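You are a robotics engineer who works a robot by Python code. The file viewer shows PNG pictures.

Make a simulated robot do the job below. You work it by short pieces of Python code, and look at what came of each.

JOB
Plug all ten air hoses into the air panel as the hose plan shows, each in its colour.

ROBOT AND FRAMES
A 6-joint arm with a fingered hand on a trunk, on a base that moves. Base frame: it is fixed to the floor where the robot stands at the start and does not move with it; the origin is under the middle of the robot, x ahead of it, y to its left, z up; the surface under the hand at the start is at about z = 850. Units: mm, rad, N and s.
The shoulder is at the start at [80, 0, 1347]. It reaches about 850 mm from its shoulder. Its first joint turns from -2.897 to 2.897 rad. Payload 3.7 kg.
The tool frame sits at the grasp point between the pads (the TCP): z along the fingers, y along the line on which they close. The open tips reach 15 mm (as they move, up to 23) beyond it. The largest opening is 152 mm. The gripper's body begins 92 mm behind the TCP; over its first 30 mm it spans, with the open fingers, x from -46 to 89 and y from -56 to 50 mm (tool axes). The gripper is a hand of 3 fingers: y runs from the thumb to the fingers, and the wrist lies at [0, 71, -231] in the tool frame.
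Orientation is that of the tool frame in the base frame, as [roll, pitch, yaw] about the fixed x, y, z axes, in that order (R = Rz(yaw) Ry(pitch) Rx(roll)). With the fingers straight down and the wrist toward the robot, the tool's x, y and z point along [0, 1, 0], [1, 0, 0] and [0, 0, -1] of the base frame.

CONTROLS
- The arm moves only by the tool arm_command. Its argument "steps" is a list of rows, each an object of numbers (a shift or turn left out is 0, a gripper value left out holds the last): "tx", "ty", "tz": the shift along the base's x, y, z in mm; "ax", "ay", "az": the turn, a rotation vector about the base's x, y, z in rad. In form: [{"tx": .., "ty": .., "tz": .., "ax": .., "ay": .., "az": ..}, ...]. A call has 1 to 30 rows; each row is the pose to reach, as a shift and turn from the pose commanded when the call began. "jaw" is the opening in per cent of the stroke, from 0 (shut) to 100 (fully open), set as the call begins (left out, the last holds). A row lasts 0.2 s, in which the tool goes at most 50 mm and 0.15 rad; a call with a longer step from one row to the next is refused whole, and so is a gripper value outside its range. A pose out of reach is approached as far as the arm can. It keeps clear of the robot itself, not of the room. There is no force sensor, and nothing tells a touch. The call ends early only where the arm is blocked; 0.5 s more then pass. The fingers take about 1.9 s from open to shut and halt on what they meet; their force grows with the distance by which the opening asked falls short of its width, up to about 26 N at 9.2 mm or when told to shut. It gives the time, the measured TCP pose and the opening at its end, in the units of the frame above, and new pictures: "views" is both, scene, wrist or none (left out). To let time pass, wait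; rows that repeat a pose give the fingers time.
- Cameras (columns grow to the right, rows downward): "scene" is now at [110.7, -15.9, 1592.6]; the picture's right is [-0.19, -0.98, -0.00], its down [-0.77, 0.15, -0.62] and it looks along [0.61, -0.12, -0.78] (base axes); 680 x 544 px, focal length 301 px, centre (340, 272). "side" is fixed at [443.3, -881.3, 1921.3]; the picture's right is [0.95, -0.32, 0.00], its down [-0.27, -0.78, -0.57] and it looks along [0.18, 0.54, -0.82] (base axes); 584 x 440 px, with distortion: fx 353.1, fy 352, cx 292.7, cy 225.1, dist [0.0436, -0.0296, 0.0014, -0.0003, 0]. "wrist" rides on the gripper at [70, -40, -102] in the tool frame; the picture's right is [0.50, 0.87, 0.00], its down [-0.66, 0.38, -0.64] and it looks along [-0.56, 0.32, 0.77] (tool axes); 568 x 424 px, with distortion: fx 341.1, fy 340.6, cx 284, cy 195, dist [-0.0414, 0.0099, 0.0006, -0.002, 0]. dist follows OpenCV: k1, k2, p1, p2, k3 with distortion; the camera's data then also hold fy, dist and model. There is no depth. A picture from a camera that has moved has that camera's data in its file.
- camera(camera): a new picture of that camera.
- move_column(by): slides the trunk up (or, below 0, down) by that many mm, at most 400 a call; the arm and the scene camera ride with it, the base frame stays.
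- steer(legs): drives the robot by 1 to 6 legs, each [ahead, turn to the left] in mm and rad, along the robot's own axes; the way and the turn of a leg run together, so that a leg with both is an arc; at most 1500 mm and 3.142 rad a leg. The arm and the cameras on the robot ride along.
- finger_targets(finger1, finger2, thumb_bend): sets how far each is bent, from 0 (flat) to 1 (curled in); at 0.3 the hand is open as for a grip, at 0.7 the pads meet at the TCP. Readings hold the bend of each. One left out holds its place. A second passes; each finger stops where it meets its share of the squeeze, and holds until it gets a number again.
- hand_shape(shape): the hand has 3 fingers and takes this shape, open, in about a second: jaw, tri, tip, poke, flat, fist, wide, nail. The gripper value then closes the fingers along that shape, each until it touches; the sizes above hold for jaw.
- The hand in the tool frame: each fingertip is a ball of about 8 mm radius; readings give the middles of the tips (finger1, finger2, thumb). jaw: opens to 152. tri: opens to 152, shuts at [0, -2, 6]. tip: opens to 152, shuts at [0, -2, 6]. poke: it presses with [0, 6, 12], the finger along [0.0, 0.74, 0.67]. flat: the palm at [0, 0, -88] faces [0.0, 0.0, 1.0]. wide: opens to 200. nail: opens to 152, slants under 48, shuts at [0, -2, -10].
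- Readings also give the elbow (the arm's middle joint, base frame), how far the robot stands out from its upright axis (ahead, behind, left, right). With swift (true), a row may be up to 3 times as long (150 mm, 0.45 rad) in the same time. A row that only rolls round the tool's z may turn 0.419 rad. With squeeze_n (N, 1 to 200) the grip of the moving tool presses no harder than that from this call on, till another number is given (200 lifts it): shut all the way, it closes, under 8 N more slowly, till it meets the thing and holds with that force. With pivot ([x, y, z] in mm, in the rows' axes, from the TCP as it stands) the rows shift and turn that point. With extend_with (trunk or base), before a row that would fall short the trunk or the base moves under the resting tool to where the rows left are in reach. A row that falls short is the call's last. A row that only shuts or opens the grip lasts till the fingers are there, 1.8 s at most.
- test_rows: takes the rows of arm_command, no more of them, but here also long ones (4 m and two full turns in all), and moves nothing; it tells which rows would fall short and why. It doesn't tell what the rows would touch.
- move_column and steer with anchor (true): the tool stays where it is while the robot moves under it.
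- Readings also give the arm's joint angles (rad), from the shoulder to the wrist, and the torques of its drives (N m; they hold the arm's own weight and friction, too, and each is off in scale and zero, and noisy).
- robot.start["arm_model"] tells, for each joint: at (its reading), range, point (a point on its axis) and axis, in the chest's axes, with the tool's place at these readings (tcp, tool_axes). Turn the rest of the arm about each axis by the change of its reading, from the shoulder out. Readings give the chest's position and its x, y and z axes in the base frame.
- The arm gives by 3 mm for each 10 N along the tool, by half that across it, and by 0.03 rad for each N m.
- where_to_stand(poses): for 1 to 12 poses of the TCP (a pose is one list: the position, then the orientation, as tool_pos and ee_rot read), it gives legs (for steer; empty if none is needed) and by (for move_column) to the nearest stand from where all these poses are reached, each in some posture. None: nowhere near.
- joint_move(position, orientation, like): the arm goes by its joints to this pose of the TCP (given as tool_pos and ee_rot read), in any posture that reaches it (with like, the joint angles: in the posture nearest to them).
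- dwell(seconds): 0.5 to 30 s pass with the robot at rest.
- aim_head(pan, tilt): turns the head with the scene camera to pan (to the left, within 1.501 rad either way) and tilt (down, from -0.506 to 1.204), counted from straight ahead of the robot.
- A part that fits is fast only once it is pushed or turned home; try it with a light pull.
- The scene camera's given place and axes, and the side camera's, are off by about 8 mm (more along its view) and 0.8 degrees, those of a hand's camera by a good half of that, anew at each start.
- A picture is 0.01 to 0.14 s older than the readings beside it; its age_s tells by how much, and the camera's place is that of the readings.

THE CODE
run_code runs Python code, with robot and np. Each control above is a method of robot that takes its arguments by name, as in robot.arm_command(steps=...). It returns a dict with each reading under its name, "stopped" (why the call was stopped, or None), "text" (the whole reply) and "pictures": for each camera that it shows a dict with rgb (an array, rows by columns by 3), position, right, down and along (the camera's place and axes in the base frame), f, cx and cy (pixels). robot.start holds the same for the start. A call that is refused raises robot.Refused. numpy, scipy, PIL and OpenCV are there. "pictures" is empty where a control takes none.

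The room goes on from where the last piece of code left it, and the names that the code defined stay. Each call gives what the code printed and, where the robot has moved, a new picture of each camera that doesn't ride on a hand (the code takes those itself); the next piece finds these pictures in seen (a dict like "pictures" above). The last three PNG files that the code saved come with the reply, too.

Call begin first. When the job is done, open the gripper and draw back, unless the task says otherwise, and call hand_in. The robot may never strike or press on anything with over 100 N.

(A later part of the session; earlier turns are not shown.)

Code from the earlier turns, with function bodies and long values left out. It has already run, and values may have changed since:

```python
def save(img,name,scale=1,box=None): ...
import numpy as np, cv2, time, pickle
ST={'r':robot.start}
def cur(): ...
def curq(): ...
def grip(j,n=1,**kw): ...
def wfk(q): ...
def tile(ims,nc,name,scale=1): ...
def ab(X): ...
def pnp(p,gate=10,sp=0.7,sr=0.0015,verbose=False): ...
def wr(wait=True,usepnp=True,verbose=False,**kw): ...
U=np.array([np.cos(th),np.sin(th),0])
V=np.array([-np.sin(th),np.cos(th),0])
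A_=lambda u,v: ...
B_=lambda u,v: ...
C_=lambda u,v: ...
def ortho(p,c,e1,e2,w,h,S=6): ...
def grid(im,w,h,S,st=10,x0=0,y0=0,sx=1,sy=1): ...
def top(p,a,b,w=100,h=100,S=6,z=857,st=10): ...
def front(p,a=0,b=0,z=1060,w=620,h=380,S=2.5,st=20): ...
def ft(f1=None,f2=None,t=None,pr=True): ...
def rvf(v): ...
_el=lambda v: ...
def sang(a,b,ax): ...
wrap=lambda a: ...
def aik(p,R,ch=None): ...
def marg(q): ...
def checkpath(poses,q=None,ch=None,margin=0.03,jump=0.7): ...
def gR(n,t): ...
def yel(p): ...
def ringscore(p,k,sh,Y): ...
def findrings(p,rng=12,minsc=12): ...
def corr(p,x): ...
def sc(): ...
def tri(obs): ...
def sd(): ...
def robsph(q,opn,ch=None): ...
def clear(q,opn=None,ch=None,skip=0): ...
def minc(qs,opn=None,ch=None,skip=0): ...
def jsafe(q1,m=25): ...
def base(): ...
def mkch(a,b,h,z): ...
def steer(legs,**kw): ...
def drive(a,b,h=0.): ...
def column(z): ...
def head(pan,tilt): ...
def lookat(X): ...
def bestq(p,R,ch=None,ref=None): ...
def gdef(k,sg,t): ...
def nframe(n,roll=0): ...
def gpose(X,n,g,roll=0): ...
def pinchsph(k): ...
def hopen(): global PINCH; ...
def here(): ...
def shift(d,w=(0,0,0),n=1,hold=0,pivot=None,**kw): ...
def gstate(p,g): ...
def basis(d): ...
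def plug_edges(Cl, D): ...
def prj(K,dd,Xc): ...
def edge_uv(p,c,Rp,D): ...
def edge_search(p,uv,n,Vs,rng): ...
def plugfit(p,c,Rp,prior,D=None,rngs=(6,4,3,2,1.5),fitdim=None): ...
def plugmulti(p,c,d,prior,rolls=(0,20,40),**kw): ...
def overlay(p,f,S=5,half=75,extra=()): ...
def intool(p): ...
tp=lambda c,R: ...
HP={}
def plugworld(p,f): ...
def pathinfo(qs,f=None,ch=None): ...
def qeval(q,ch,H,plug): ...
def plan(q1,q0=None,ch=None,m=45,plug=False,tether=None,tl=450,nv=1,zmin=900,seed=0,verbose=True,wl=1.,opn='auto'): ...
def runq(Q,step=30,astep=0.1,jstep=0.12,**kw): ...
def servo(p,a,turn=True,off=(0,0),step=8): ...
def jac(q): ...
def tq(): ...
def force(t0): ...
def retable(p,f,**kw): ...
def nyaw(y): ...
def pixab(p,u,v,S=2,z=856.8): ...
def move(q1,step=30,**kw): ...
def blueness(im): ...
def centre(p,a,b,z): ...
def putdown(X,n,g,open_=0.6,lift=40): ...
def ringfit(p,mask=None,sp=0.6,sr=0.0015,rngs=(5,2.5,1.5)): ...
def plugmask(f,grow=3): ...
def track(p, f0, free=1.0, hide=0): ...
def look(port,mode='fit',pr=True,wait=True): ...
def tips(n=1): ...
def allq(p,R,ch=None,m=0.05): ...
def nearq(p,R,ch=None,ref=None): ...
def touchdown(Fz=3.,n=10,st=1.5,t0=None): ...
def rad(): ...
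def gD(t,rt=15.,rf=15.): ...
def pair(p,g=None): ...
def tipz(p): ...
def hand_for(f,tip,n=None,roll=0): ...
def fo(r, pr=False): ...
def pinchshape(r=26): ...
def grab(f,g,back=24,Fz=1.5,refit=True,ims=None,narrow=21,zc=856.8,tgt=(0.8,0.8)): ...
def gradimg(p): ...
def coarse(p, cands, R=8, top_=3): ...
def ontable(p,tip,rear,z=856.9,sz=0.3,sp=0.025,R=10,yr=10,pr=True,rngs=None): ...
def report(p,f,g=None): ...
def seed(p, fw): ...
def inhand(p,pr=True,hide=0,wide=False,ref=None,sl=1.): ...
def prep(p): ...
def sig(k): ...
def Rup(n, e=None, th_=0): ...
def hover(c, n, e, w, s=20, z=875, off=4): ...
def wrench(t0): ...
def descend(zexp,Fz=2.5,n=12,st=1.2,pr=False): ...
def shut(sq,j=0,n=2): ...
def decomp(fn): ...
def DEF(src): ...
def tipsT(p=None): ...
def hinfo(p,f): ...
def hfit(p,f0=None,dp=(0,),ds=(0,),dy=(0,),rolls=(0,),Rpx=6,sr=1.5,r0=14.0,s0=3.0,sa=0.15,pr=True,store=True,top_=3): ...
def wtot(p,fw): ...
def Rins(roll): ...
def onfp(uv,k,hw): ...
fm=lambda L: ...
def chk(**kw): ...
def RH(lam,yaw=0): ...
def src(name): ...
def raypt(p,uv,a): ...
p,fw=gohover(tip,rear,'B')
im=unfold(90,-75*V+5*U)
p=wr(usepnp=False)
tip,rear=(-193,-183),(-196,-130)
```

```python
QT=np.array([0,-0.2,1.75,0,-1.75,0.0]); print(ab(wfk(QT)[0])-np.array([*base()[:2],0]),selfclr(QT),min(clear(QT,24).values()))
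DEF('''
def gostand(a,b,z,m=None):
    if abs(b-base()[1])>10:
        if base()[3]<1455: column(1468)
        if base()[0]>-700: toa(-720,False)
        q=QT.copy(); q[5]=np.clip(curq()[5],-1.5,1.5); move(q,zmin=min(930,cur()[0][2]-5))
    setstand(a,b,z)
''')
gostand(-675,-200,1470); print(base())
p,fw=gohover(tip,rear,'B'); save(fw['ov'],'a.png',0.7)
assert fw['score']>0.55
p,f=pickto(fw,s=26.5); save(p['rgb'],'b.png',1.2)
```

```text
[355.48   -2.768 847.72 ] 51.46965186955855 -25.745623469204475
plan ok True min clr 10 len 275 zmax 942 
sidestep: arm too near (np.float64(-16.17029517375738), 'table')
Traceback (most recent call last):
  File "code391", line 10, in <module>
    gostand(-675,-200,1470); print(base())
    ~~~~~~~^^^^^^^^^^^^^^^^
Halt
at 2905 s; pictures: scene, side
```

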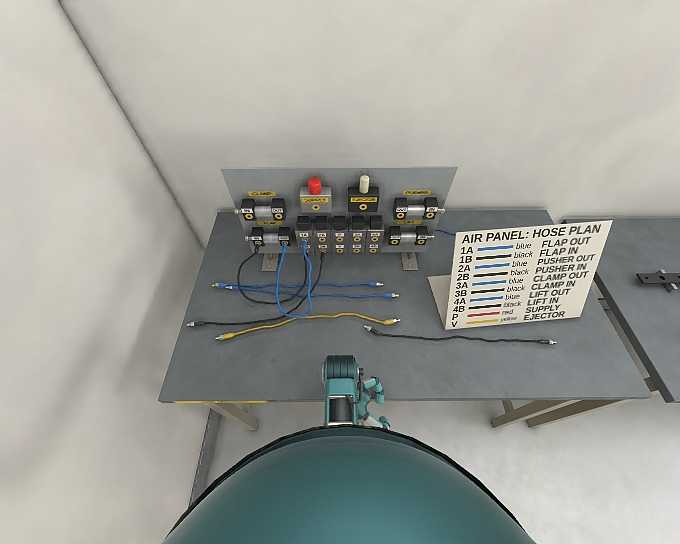

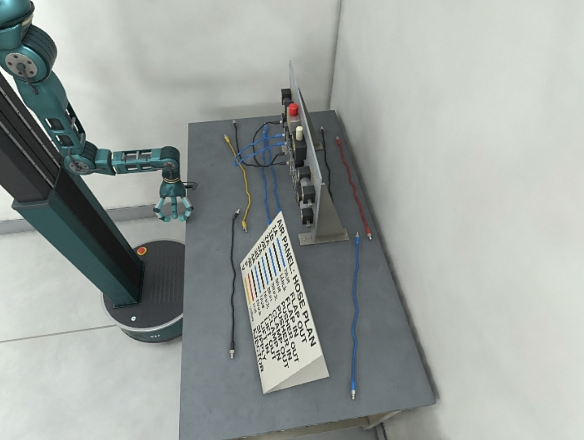

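```python
print(ab(cur()[0])); toa(-800,False)
for q in ([0,-0.15,2.3,0,-1.6,0],[0,-0.1,2.35,0,-1.75,0],[0,0,2.3,0,-1.8,0]):
    q=np.array(q); print(q,(ab(wfk(q)[0])-np.array([*base()[:2],0])).round(0),round(selfclr(q)),round(qm(q),2),minc([q],24,mkch(-650,0,0,1468)))
```

```text
[-450.955  -93.175  864.7  ]
[ 0.   -0.15  2.3   0.   -1.6   0.  ] [ 498.   -3. 1097.] 69 0.21 (np.float64(134.24283731598638), 'panel')
[ 0.   -0.1   2.35  0.   -1.75  0.  ] [ 495.   -3. 1110.] 86 0.22 (np.float64(136.5583146107834), 'panel')
[ 0.   0.   2.3  0.  -1.8  0. ] [ 522.   -3. 1123.] 120 0.21 (np.float64(109.44907404807911), 'panel')
at 2907 s; pictures: scene, side
```

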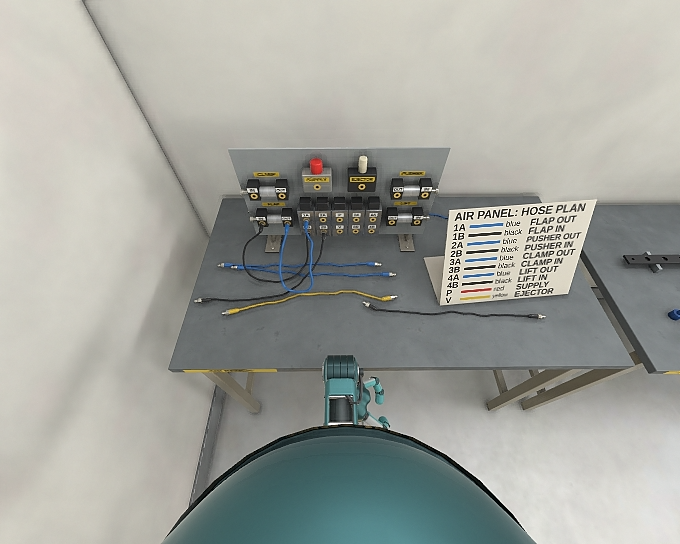

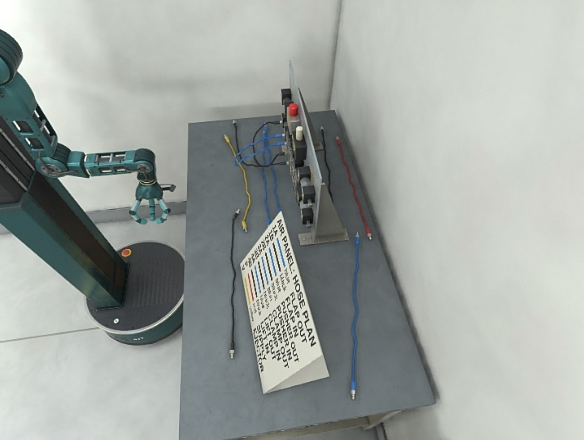

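```python
QT=np.array([0,-0.2,2.36,0,-1.8,0.0]); print((ab(wfk(QT)[0])-np.array([*base()[:2],0])).round(0),selfclr(QT))
DEF('''
def gostand(a,b,z,m=None):
    if abs(b-base()[1])>10:
        if base()[3]<1455: column(1468)
        if base()[0]>-700: toa(-720,False)
        assert min(clear(QT,24).values())>60
        move(QT.copy(),zmin=min(930,cur()[0][2]-5))
    setstand(a,b,z)
''')
gostand(-675,-200,1470); print(base())
p,fw=gohover(tip,rear,'B'); save(fw['ov'],'a.png',0.7)
assert fw['score']>0.55
p,f=pickto(fw,s=26.5); save(p['rgb'],'b.png',1.2)
```

```text
[ 450.   -3. 1066.] 51.48978470102122
plan ok True min clr 50 len 285 zmax 1061 
base [-921.17   -63.849   -0.51  1465.8  ]
base [-674.352 -203.856   -0.005 1465.8  ]
(np.float64(-674.3519111032927), np.float64(-203.85628302090532), np.float64(-0.004916530913432915), np.float64(1465.8))
plan ok True min clr 42 len 175 zmax 1060 
table plug c [-194.  -169.2  857.3] yaw -80.9 pitch 0.3 score 0.71 n 58 [0.97, 0.74, 0.63, 0.47]
touch at cmd z 851.5 [ 1.  -0.3 -5.6]
second touch 851.5 [ 1.3  1.7 -7.7]
tcp z 855.6
opening 15.9 [[15.1, 9.7, -9.6], [-12.1, 7.5, -11.3], [-0.2, -14.3, -10.9]]
opening 14.3 [[16.7, 9.2, -8.9], [-11.4, 6.0, -10.2], [-0.2, -11.9, -13.0]]
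opening 10.7 [[16.7, 9.2, -8.9], [-10.5, 5.6, -12.1], [0.2, -5.2, -16.0]]
hand: pivot -2.4 side 3.6 s 21.1 out 3.9 offw 5.9 | tips s [22.4 13.4 27.6] r [ 9.9 16.5 13.8] score 0.58 n 57 [0.33, 0.64, 0.75, 0.82]
pinch s 17.9
touch at cmd z 854.5 [ 0.8  0.1 -5.3]
opening 6.7 [[13.5, 7.3, -8.9], [-13.5, 6.7, -9.3], [-0.1, -6.5, -10.4]]
opening 4.6 [[11.5, 6.7, -10.3], [-10.1, 6.8, -10.0], [0.3, -5.4, -13.1]]
opening 2.4 [[12.3, 6.4, -9.7], [-9.7, 5.3, -9.7], [-0.1, -4.2, -12.6]]
hand: pivot -6.3 side 22.8 s 27.4 out 5.4 offw 4.9 | tips s [25.1 23.5 33.7] r [ 8.1 15.8 10.7] score 0.42 n 59 [0.65, 0.45, 0.15, 0.04]
pinch s 24.3
at 2955 s; pictures: scene, side, a.png, b.png
```

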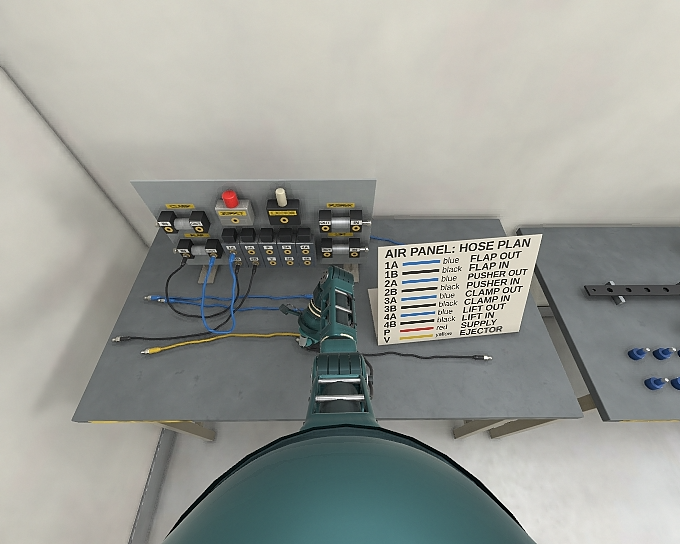

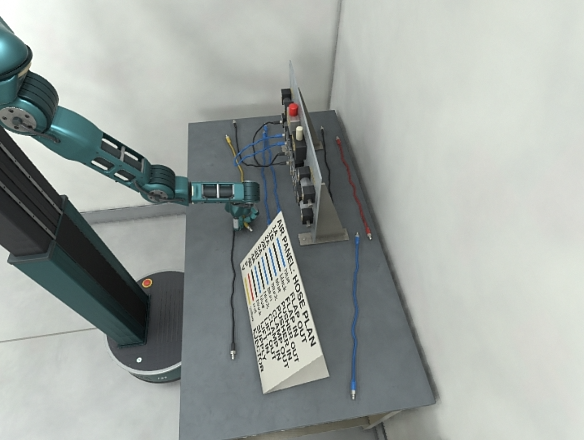

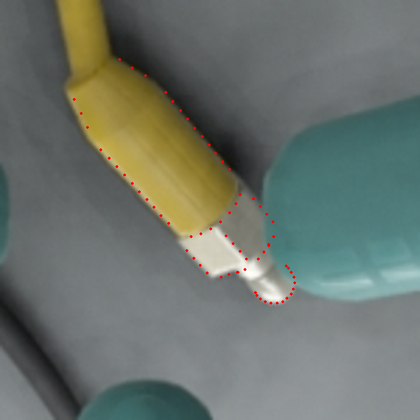

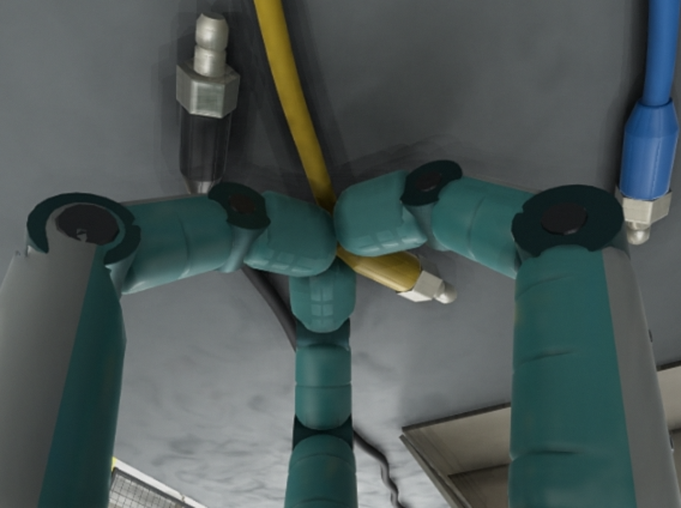

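```python
grip(24); shift((0,0,45),n=4,hold=1); p=wr(usepnp=False); save(top(p,-200,-140,220,200,4,z=857,st=20),'a.png',1)
```

```text
at 2958 s; pictures: scene, side, a.png
```

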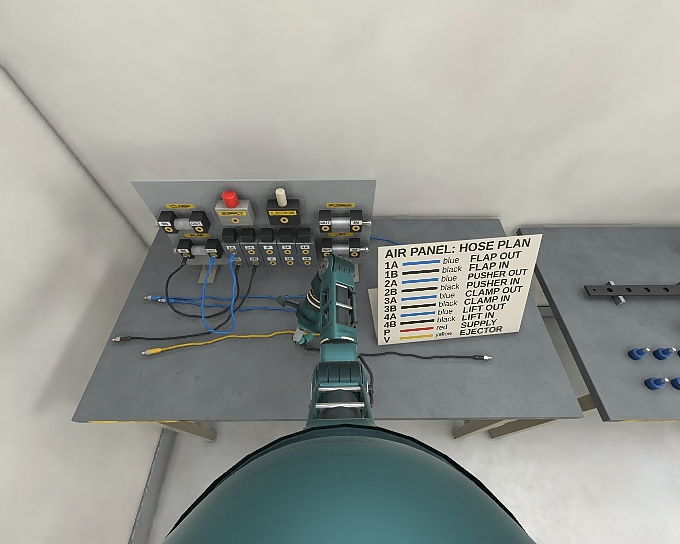

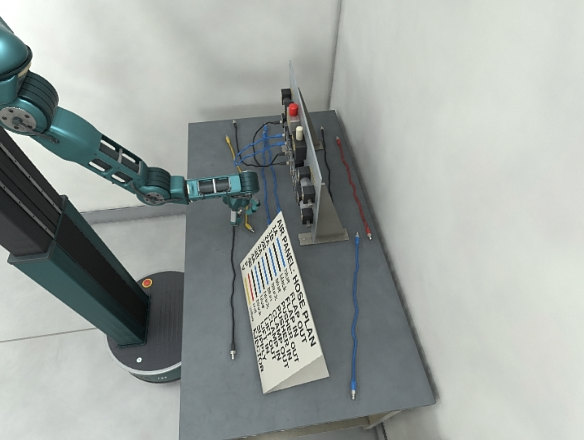

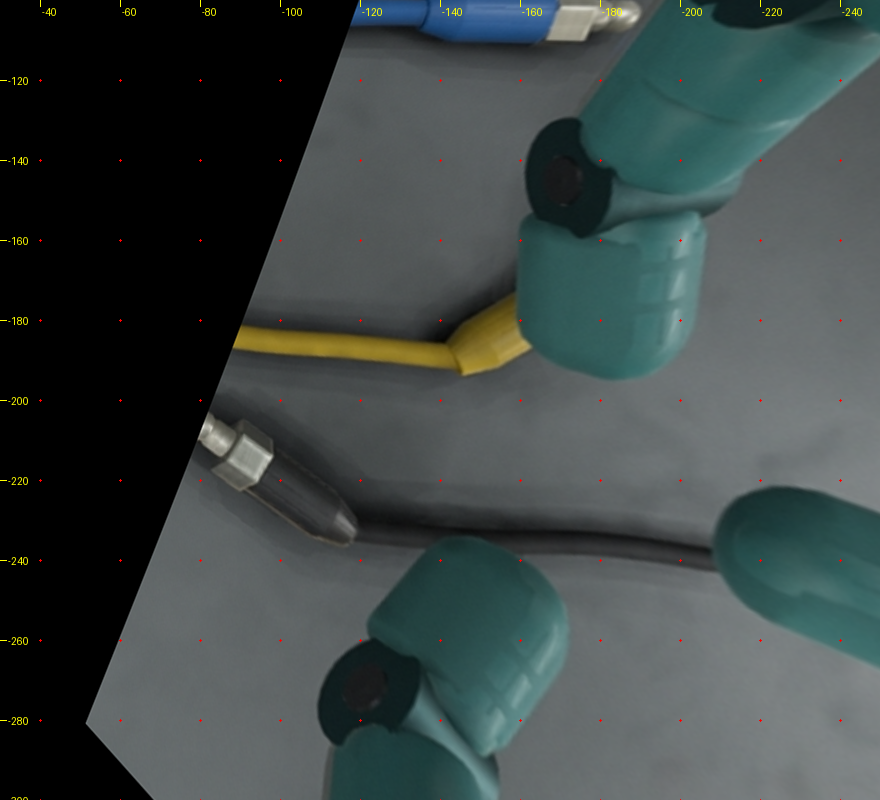

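```python
for n in ['hosehover','hosegrab','hosedrop','unfold','pickopts','gostand','gohover','pickto','enter','survey','park']:
    try:
        src(n)
    except Exception as e:
        print(n,'ERR',e)
```

```text
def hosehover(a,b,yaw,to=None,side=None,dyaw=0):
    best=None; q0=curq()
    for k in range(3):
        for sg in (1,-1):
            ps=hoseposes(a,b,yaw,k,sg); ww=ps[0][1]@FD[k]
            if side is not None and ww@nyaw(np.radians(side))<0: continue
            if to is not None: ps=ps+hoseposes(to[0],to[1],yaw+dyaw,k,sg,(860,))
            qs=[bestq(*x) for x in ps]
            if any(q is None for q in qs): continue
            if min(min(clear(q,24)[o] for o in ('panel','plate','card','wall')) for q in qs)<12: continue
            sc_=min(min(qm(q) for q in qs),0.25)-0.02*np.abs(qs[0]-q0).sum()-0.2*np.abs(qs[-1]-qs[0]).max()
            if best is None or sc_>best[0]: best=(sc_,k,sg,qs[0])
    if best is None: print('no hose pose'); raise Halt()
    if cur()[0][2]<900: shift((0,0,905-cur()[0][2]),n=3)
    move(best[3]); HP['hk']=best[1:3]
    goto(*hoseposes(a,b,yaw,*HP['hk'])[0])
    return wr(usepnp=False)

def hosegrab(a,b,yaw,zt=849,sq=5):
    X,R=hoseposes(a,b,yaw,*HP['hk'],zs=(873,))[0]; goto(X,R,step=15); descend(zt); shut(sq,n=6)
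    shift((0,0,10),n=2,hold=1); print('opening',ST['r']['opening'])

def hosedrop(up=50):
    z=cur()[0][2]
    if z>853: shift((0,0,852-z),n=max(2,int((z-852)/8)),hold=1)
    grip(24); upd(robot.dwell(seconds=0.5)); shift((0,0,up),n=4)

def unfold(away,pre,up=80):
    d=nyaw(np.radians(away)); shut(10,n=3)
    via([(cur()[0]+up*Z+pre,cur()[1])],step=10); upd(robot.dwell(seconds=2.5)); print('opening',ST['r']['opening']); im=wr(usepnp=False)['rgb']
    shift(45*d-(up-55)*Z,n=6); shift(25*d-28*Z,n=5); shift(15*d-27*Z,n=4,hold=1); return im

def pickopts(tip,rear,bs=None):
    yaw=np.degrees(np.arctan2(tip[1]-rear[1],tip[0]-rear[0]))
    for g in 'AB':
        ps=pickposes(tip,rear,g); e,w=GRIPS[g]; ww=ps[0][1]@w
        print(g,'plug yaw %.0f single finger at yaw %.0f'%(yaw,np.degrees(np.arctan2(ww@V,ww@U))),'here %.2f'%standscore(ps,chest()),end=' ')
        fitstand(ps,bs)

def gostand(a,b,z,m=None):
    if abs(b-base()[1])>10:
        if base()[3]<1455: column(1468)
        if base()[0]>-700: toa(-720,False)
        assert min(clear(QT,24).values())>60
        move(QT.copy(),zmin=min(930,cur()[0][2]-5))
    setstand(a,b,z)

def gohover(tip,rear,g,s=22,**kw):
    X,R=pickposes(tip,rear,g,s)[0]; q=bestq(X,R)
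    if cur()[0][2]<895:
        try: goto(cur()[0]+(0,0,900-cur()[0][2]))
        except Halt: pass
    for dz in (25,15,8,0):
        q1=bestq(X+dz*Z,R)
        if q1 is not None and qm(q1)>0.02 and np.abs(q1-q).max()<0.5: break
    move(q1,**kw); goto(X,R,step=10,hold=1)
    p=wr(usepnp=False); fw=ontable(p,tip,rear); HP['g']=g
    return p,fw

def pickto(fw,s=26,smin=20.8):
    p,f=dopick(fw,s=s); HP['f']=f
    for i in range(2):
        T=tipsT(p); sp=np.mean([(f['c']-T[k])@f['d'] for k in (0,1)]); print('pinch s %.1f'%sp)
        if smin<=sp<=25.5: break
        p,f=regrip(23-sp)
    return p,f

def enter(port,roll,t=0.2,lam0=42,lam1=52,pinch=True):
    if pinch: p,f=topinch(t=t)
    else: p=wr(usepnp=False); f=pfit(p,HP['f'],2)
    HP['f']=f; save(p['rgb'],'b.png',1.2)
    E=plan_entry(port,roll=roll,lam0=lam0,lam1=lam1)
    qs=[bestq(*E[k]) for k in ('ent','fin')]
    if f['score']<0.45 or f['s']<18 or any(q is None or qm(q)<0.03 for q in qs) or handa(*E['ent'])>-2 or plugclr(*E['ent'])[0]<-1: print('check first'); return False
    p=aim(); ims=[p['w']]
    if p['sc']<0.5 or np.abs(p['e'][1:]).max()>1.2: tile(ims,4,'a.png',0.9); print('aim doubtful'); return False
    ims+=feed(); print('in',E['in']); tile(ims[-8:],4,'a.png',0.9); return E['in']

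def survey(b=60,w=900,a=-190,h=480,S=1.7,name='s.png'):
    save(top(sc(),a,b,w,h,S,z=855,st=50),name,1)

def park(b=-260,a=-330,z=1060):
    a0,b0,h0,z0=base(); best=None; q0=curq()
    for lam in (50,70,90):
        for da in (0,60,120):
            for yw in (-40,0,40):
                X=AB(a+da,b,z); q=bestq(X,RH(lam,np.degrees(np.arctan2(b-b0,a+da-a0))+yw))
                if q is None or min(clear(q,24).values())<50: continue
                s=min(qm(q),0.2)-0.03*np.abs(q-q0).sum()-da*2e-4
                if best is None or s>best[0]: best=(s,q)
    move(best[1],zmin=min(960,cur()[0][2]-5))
at 2958 s; pictures: none, as the robot has not moved
```

```python
p=wr(usepnp=False); save(p['rgb'],'b.png',1.3)
survey(b=-100,w=900,a=-190,h=480)
print(base(),ab(cur()[0]))
for n in ['hoseposes','pickposes','dopick','regrip','topinch','plan_entry','aim','feed','arc','press','letgo','chuckon','chuckpush','chuckoff','laypath']:
    try:
        src(n)
    except Exception as e:
        print(n,'ERR',e)
```

```text
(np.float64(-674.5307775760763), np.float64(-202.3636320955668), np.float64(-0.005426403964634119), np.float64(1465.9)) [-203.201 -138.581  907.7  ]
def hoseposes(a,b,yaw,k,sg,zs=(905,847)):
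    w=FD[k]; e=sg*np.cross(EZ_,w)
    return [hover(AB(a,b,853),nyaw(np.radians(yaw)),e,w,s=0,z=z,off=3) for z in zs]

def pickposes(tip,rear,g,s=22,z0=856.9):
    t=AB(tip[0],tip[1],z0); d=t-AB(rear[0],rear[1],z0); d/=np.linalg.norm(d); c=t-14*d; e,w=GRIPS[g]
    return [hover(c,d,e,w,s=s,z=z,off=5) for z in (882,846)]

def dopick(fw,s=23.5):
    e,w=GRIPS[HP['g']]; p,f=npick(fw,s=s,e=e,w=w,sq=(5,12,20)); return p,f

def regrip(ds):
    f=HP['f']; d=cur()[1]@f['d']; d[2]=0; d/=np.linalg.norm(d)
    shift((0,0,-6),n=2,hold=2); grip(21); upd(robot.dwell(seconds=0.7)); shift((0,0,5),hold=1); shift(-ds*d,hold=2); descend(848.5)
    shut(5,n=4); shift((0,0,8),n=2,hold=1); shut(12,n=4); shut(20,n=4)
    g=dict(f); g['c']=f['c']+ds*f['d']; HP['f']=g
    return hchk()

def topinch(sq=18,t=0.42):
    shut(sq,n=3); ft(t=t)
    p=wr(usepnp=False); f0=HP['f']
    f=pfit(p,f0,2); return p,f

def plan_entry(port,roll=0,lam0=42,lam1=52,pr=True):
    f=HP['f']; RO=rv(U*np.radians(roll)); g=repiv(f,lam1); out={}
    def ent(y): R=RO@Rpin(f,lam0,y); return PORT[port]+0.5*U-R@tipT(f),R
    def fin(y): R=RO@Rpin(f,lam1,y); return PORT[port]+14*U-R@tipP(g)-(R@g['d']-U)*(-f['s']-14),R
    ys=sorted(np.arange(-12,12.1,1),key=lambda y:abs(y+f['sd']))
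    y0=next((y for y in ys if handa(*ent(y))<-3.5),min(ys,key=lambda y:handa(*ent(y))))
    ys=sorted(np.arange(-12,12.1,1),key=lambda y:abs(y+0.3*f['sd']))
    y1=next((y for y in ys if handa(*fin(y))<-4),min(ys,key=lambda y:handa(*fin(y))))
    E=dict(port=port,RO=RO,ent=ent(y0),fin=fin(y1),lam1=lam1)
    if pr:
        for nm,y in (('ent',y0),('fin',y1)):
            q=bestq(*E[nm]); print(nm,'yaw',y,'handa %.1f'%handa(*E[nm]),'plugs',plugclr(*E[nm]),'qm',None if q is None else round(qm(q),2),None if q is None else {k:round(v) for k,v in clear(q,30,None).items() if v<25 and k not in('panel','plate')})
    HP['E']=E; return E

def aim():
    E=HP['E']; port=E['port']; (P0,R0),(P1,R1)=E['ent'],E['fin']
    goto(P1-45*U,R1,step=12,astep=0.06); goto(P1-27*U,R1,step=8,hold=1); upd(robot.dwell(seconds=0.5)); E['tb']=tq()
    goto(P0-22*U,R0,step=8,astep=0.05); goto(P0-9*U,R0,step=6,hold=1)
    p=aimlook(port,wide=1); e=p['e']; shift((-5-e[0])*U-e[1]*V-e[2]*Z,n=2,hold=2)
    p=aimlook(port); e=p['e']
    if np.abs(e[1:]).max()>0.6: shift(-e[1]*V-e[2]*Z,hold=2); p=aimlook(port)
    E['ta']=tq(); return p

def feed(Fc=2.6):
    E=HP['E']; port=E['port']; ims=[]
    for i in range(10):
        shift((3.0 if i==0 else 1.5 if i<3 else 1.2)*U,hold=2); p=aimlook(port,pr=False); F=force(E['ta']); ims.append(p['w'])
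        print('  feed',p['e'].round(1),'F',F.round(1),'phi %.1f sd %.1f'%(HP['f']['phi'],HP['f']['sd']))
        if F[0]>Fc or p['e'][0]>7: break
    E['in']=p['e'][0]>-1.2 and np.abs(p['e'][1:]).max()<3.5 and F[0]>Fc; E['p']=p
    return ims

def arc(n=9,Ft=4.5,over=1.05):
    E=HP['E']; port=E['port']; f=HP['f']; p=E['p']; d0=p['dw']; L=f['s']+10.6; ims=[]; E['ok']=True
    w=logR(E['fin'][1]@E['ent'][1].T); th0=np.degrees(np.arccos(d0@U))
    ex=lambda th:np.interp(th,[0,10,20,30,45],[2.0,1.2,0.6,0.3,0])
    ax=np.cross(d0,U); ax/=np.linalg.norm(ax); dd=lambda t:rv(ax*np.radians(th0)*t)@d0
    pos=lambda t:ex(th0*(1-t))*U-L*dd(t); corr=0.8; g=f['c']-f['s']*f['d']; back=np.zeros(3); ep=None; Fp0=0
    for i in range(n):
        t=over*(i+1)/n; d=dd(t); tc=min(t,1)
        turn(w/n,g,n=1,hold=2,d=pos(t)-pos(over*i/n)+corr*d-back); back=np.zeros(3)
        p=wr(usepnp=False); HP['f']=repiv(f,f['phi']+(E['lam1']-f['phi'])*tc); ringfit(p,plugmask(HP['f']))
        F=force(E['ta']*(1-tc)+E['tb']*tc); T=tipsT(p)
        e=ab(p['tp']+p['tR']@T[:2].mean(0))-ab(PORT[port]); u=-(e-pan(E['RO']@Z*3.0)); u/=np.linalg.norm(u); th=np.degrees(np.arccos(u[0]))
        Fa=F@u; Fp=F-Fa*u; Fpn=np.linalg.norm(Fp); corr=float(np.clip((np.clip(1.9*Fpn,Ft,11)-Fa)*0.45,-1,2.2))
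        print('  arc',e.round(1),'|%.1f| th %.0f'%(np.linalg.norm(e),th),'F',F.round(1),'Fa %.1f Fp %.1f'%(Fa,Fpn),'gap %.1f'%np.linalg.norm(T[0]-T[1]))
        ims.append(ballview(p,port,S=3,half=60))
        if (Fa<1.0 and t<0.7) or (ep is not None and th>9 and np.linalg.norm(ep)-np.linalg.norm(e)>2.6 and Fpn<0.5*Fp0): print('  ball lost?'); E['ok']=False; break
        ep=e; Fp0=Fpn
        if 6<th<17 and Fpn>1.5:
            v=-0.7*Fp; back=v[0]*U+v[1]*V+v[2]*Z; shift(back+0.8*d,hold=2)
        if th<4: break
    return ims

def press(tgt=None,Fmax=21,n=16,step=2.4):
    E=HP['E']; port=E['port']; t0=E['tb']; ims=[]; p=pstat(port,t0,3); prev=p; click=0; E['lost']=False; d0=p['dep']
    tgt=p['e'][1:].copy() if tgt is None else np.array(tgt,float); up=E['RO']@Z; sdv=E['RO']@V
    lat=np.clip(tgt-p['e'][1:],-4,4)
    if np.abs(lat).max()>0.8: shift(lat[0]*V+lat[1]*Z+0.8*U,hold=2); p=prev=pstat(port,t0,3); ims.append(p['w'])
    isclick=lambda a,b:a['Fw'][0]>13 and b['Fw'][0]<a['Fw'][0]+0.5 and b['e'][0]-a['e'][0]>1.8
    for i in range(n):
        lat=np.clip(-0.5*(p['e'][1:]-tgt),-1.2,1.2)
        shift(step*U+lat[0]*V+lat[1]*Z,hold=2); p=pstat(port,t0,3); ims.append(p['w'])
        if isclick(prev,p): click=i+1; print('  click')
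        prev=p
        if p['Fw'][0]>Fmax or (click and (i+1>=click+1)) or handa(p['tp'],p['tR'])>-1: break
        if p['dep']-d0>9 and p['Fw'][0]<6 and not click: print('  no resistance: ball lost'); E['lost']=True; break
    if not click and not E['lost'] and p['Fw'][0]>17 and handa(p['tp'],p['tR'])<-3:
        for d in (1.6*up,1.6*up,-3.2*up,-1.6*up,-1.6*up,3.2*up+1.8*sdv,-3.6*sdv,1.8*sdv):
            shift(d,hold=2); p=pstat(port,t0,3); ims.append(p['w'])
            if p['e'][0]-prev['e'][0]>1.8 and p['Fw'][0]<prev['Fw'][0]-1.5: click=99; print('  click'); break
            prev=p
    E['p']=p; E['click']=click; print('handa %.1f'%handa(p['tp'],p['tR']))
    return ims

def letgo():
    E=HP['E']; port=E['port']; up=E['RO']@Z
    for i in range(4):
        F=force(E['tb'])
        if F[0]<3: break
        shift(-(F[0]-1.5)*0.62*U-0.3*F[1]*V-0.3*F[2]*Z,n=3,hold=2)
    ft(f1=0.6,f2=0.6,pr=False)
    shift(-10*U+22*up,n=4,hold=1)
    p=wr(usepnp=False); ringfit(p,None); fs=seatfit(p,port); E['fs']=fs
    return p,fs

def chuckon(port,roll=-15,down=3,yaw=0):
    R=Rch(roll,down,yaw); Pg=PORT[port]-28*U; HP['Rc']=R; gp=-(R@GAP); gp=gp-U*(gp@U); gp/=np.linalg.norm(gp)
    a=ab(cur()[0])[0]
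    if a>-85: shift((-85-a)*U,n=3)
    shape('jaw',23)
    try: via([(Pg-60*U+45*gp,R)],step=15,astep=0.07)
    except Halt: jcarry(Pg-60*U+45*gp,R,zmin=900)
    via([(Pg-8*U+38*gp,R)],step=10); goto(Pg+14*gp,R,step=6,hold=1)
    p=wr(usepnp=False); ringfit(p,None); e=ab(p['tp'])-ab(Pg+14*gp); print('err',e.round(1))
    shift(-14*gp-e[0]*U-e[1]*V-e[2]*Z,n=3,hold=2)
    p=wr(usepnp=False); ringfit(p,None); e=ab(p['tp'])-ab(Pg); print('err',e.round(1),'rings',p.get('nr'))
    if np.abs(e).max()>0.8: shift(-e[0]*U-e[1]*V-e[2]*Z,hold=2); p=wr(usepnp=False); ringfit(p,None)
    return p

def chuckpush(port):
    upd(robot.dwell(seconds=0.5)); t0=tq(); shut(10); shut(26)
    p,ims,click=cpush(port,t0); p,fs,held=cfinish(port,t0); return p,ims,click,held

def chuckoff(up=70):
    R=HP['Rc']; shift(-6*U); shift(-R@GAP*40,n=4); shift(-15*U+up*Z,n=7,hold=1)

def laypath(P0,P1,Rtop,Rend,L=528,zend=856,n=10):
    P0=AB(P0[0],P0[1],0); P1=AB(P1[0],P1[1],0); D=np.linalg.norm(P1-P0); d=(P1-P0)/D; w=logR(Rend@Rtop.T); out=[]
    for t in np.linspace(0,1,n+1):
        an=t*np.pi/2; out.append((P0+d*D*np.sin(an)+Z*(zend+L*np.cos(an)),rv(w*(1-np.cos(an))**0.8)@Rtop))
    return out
at 2958 s; pictures: scene, side, b.png, s.png
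```

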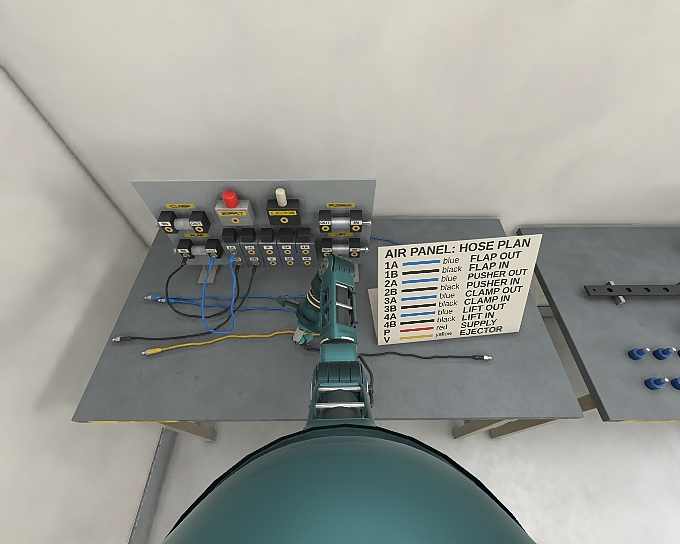

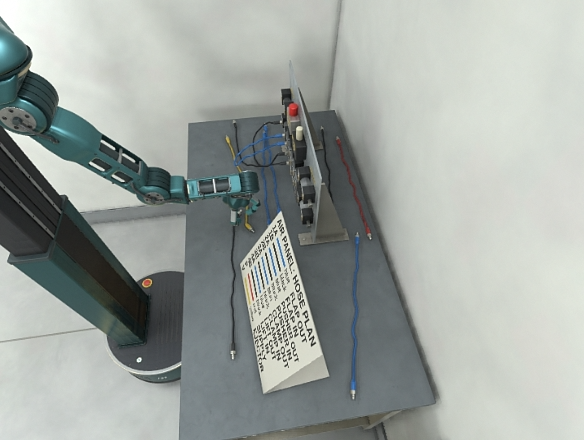

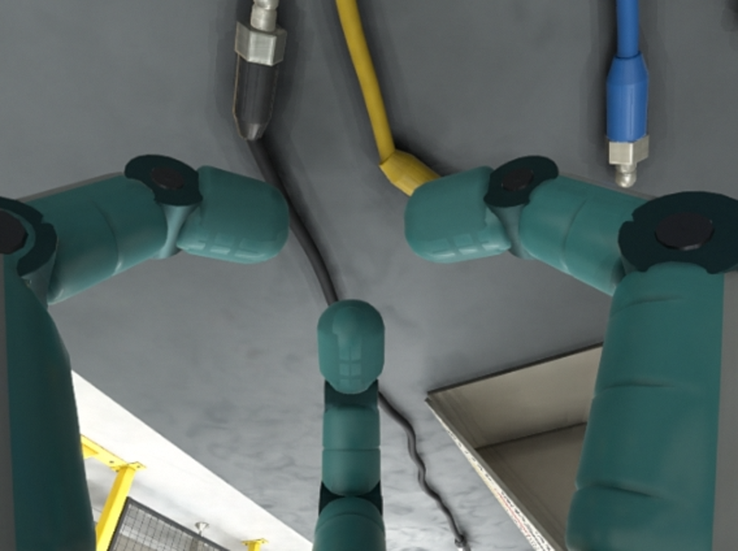

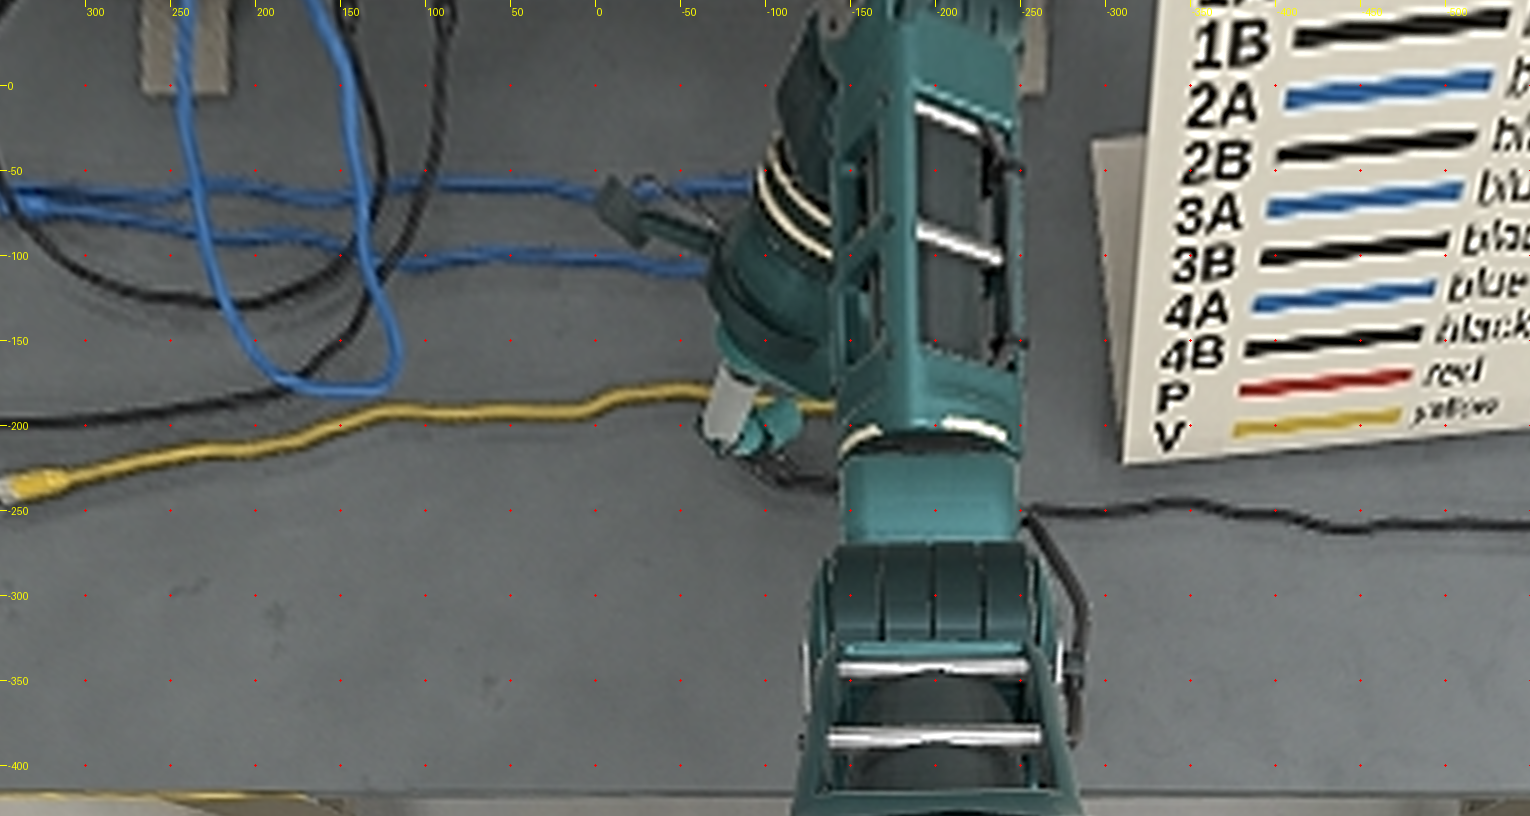

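```python
save(top(p,-200,-160,300,220,3.5,z=854,st=20),'s.png',1)
p=hosehover(-247,-195,82,to=(-295,-195))
save(top(p,-230,-180,300,220,3.5,z=854,st=20),'a.png',1); save(p['rgb'],'b.png',1.2)
print(HP['hk'],ab(cur()[0]))
```

```text
plan ok True min clr 40 len 96 zmax 926 
(1, 1) [-243.643 -194.618  904.2  ]
at 2963 s; pictures: scene, side, s.png, a.png, b.png
```

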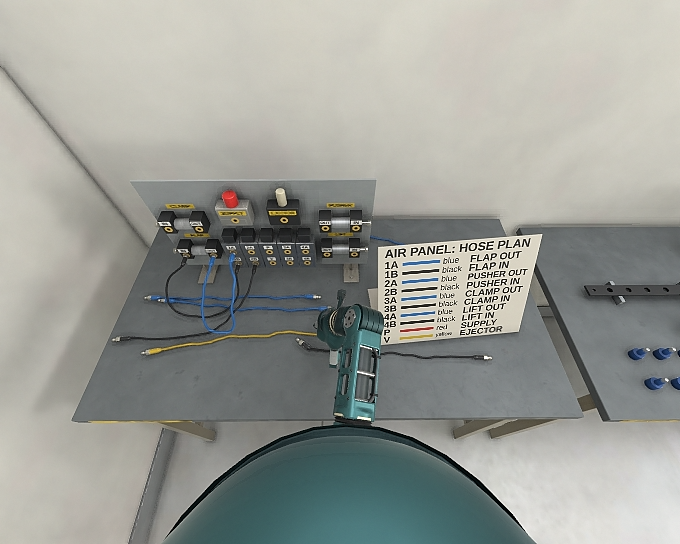

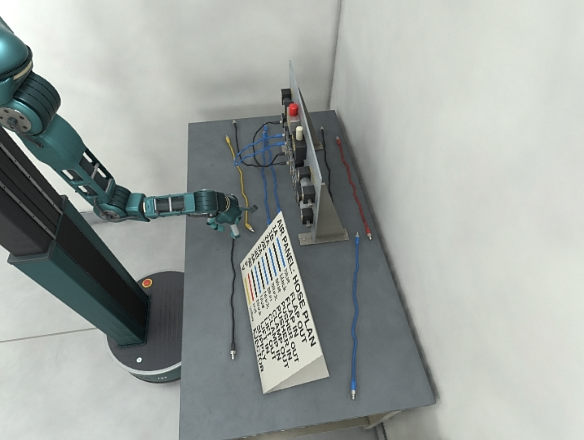

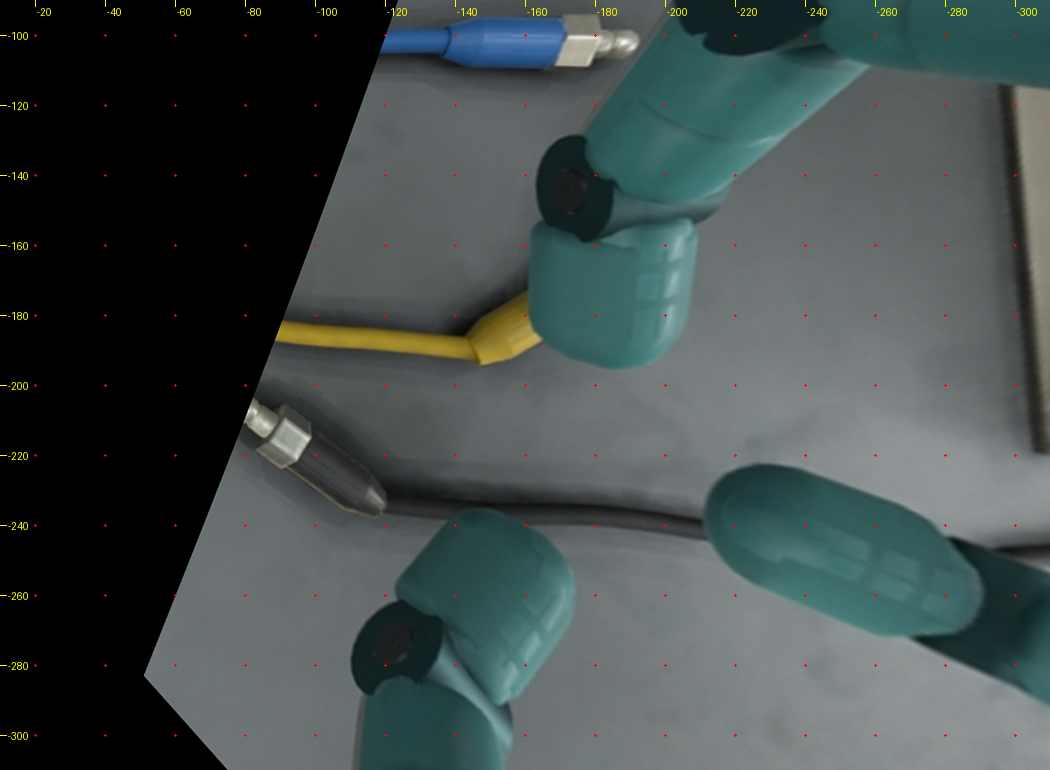

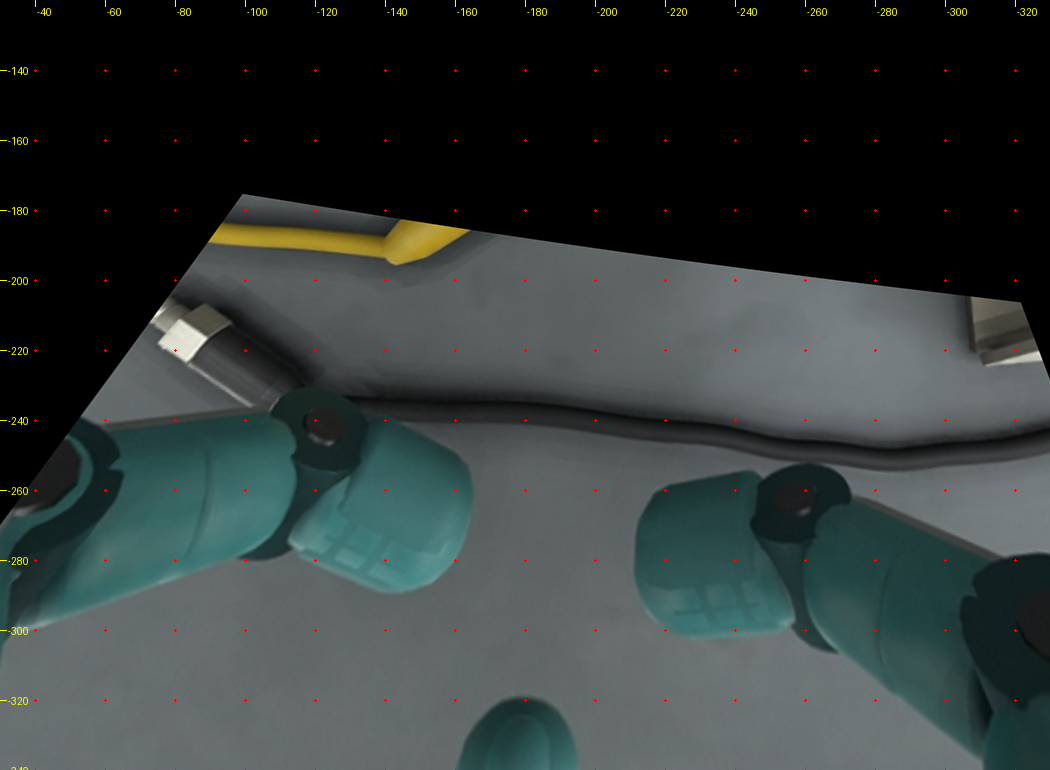

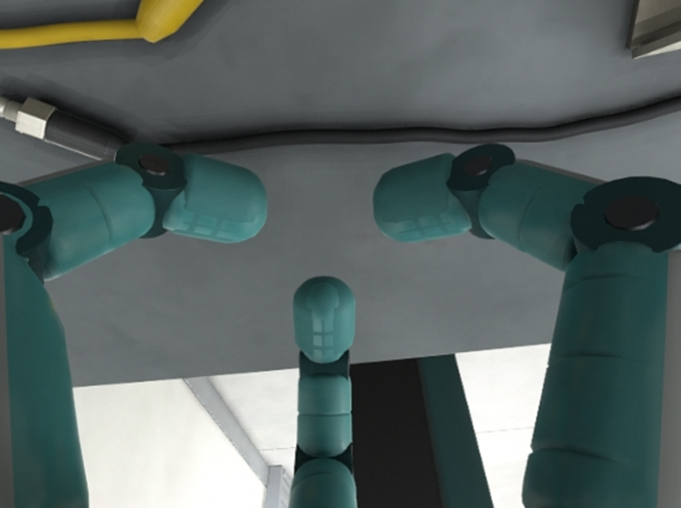

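```python
hosegrab(-241,-205,84,zt=848.5)
if ST['r']['opening']>=2.5:
    shift(-48*U-25*V,n=8,hold=1)
    p=wr(usepnp=False); save(p['rgb'],'b.png',1.0)
    hosedrop()
p=wr(usepnp=False); save(top(p,-240,-180,340,240,3,z=854,st=20),'a.png',1)
```

```text
touch at cmd z 847.3 [ 1.5  0.2 -5.3]
opening 3.0 [[8.9, 4.6, -8.0], [-9.1, 5.4, -9.5], [-0.9, -11.1, -9.9]]
opening 2.5
at 2978 s; pictures: scene, side, b.png, a.png
```

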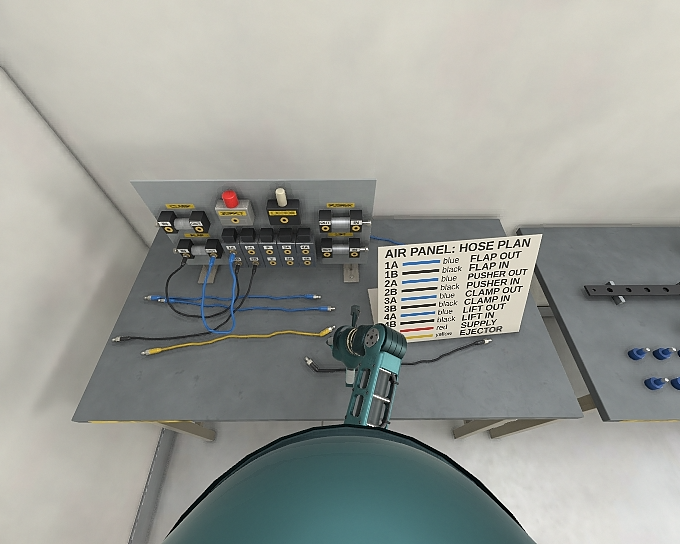

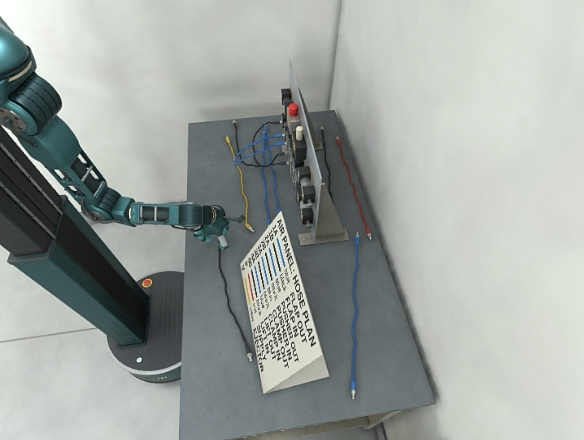

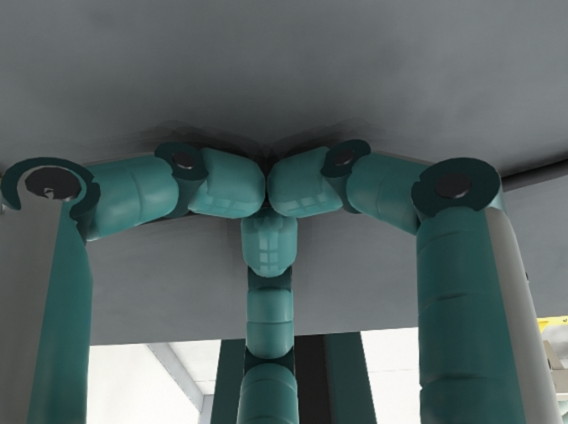

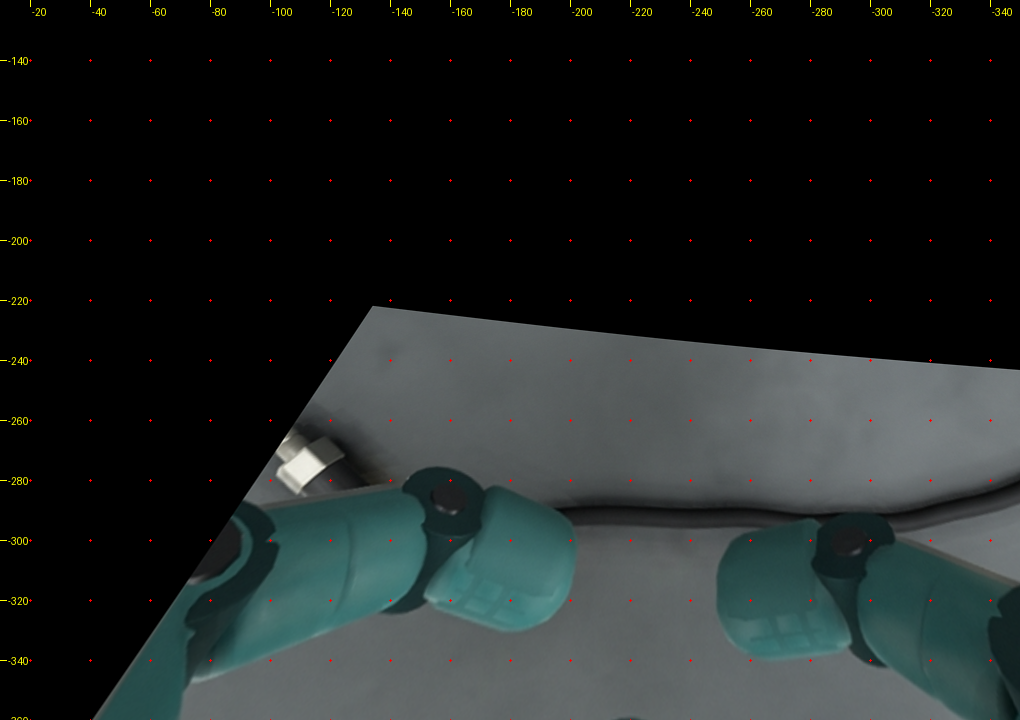

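```python
tip=(-163,-190); rear=(-189,-143)
pickopts(tip,rear)
p,fw=gohover(tip,rear,'B')
print({k:(np.round(v,1) if not isinstance(v,np.ndarray) or v.size<4 else None) for k,v in fw.items()})
```

```text
A plug yaw -61 single finger at yaw -151 here 0.29 stand [-675. -202. 1466.] margin 0.29
B plug yaw -61 single finger at yaw 29 here -1.00 stand [-660. -202. 1470.] margin 0.03
plan ok True min clr 17 len 208 zmax 949 
table plug c [-171.2 -176.6  857.3] yaw -60.0 pitch -0.4 score 0.70 n 57 [0.96, 0.67, 0.67, 0.41]
Traceback (most recent call last):
  File "code399", line 4, in <module>
    print({k:(np.round(v,1) if not isinstance(v,np.ndarray) or v.size<4 else None) for k,v in fw.items()})
              ~~~~~~~~^^^^^
TypeError: unsupported operand type(s) for *: 'dict' and 'float'
at 2983 s; pictures: scene, side
```

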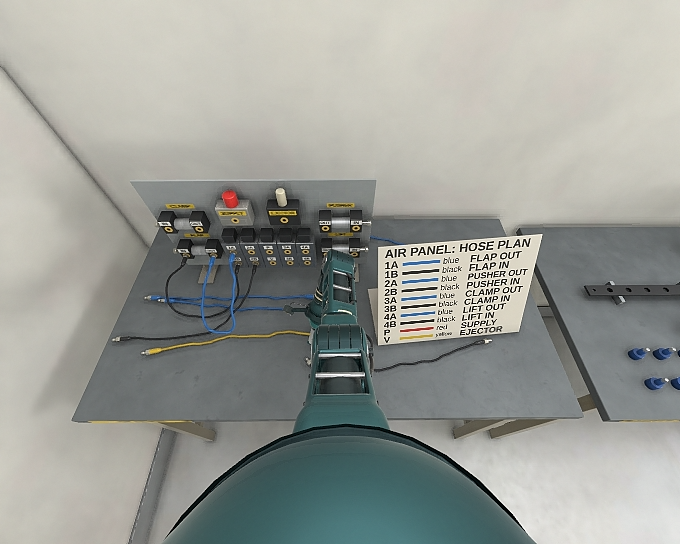

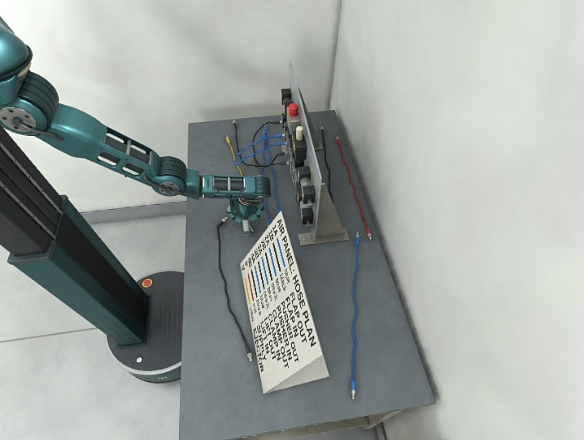

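```python
print(curq().round(2), qm(curq()))
for s in (22,26.5):
    for X,R in pickposes(tip,rear,'B',s):
        q=bestq(X,R); print(s,ab(X).round(0),None if q is None else (q.round(2),round(qm(q),3)))
decomp(npick)
```

```text
[-0.02  0.6   0.74  0.37 -1.94  0.58] 0.06613000000000002
22 [-185. -161.  882.] (array([-0.02,  0.61,  0.74,  0.37, -1.94,  0.58]), np.float64(0.068))
22 [-185. -161.  846.] None
26.5 [-187. -157.  882.] (array([-0.02,  0.59,  0.76,  0.38, -1.95,  0.59]), np.float64(0.062))
26.5 [-187. -157.  846.] None
e HP 'e' []= w HP 'w' []=
nyaw fw 'yaw' [] c1 =>n hover fw 'c' [] n e w s zt 24 + off ('s', 'z', 'off') c7 =>('X', 'R')
goto X R 15 ('step',) c3
descend zt c1 =>('t0', 'zc')
cur c0 0 [] 2 [] zt 2.5 + bool(>) ?
grip 18 c1 upd robot .dwell 0.5 ('seconds',) c1 c1
range 5 c1 =>i
force t0 c1 =>F
F 2 [] -3.5 bool(<) ? cur c0 0 [] 2 [] zt bool(<) ?
shift (0, 0, -1.3) 1 ('hold',) c2 zc 1.3 -= =>zc
print 'second touch' zc np .round F 1 c2 c3
print 'tcp z' cur c0 0 [] 2 [] c2
shut sq 0 [] 4 ('n',) c2
wr False ('usepnp',) c1 =>p wtot p fw c2 =>f
dict (-4, 0, 4) (-2, 0, 2) (-8, -4, 0, 4, 8) (0, 15, 30, 45) 12.5 2.5 ('dp', 'ds', 'dy', 'rolls', 'r0', 'sr') c6 =>kw
dbg ? hfit p f L2 kw c1 =>f dbg .append p 'rgb' [] 100 300 150 400 L2 [] c1
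shift (0, 0, 8) 2 1 ('n', 'hold') c3
sq 1 None =>s_
shut s_ 4 ('n',) c2
dbg ? wr False ('usepnp',) c1 =>p hfit p f L2 kw c1 =>f dbg .append p 'rgb' [] 100 300 150 400 L2 [] c1
dbg ? wr False ('usepnp',) c1 =>p hfit p f L2 kw c1 =>f
p f L2 ret
at 2983 s; pictures: none, as the robot has not moved
```

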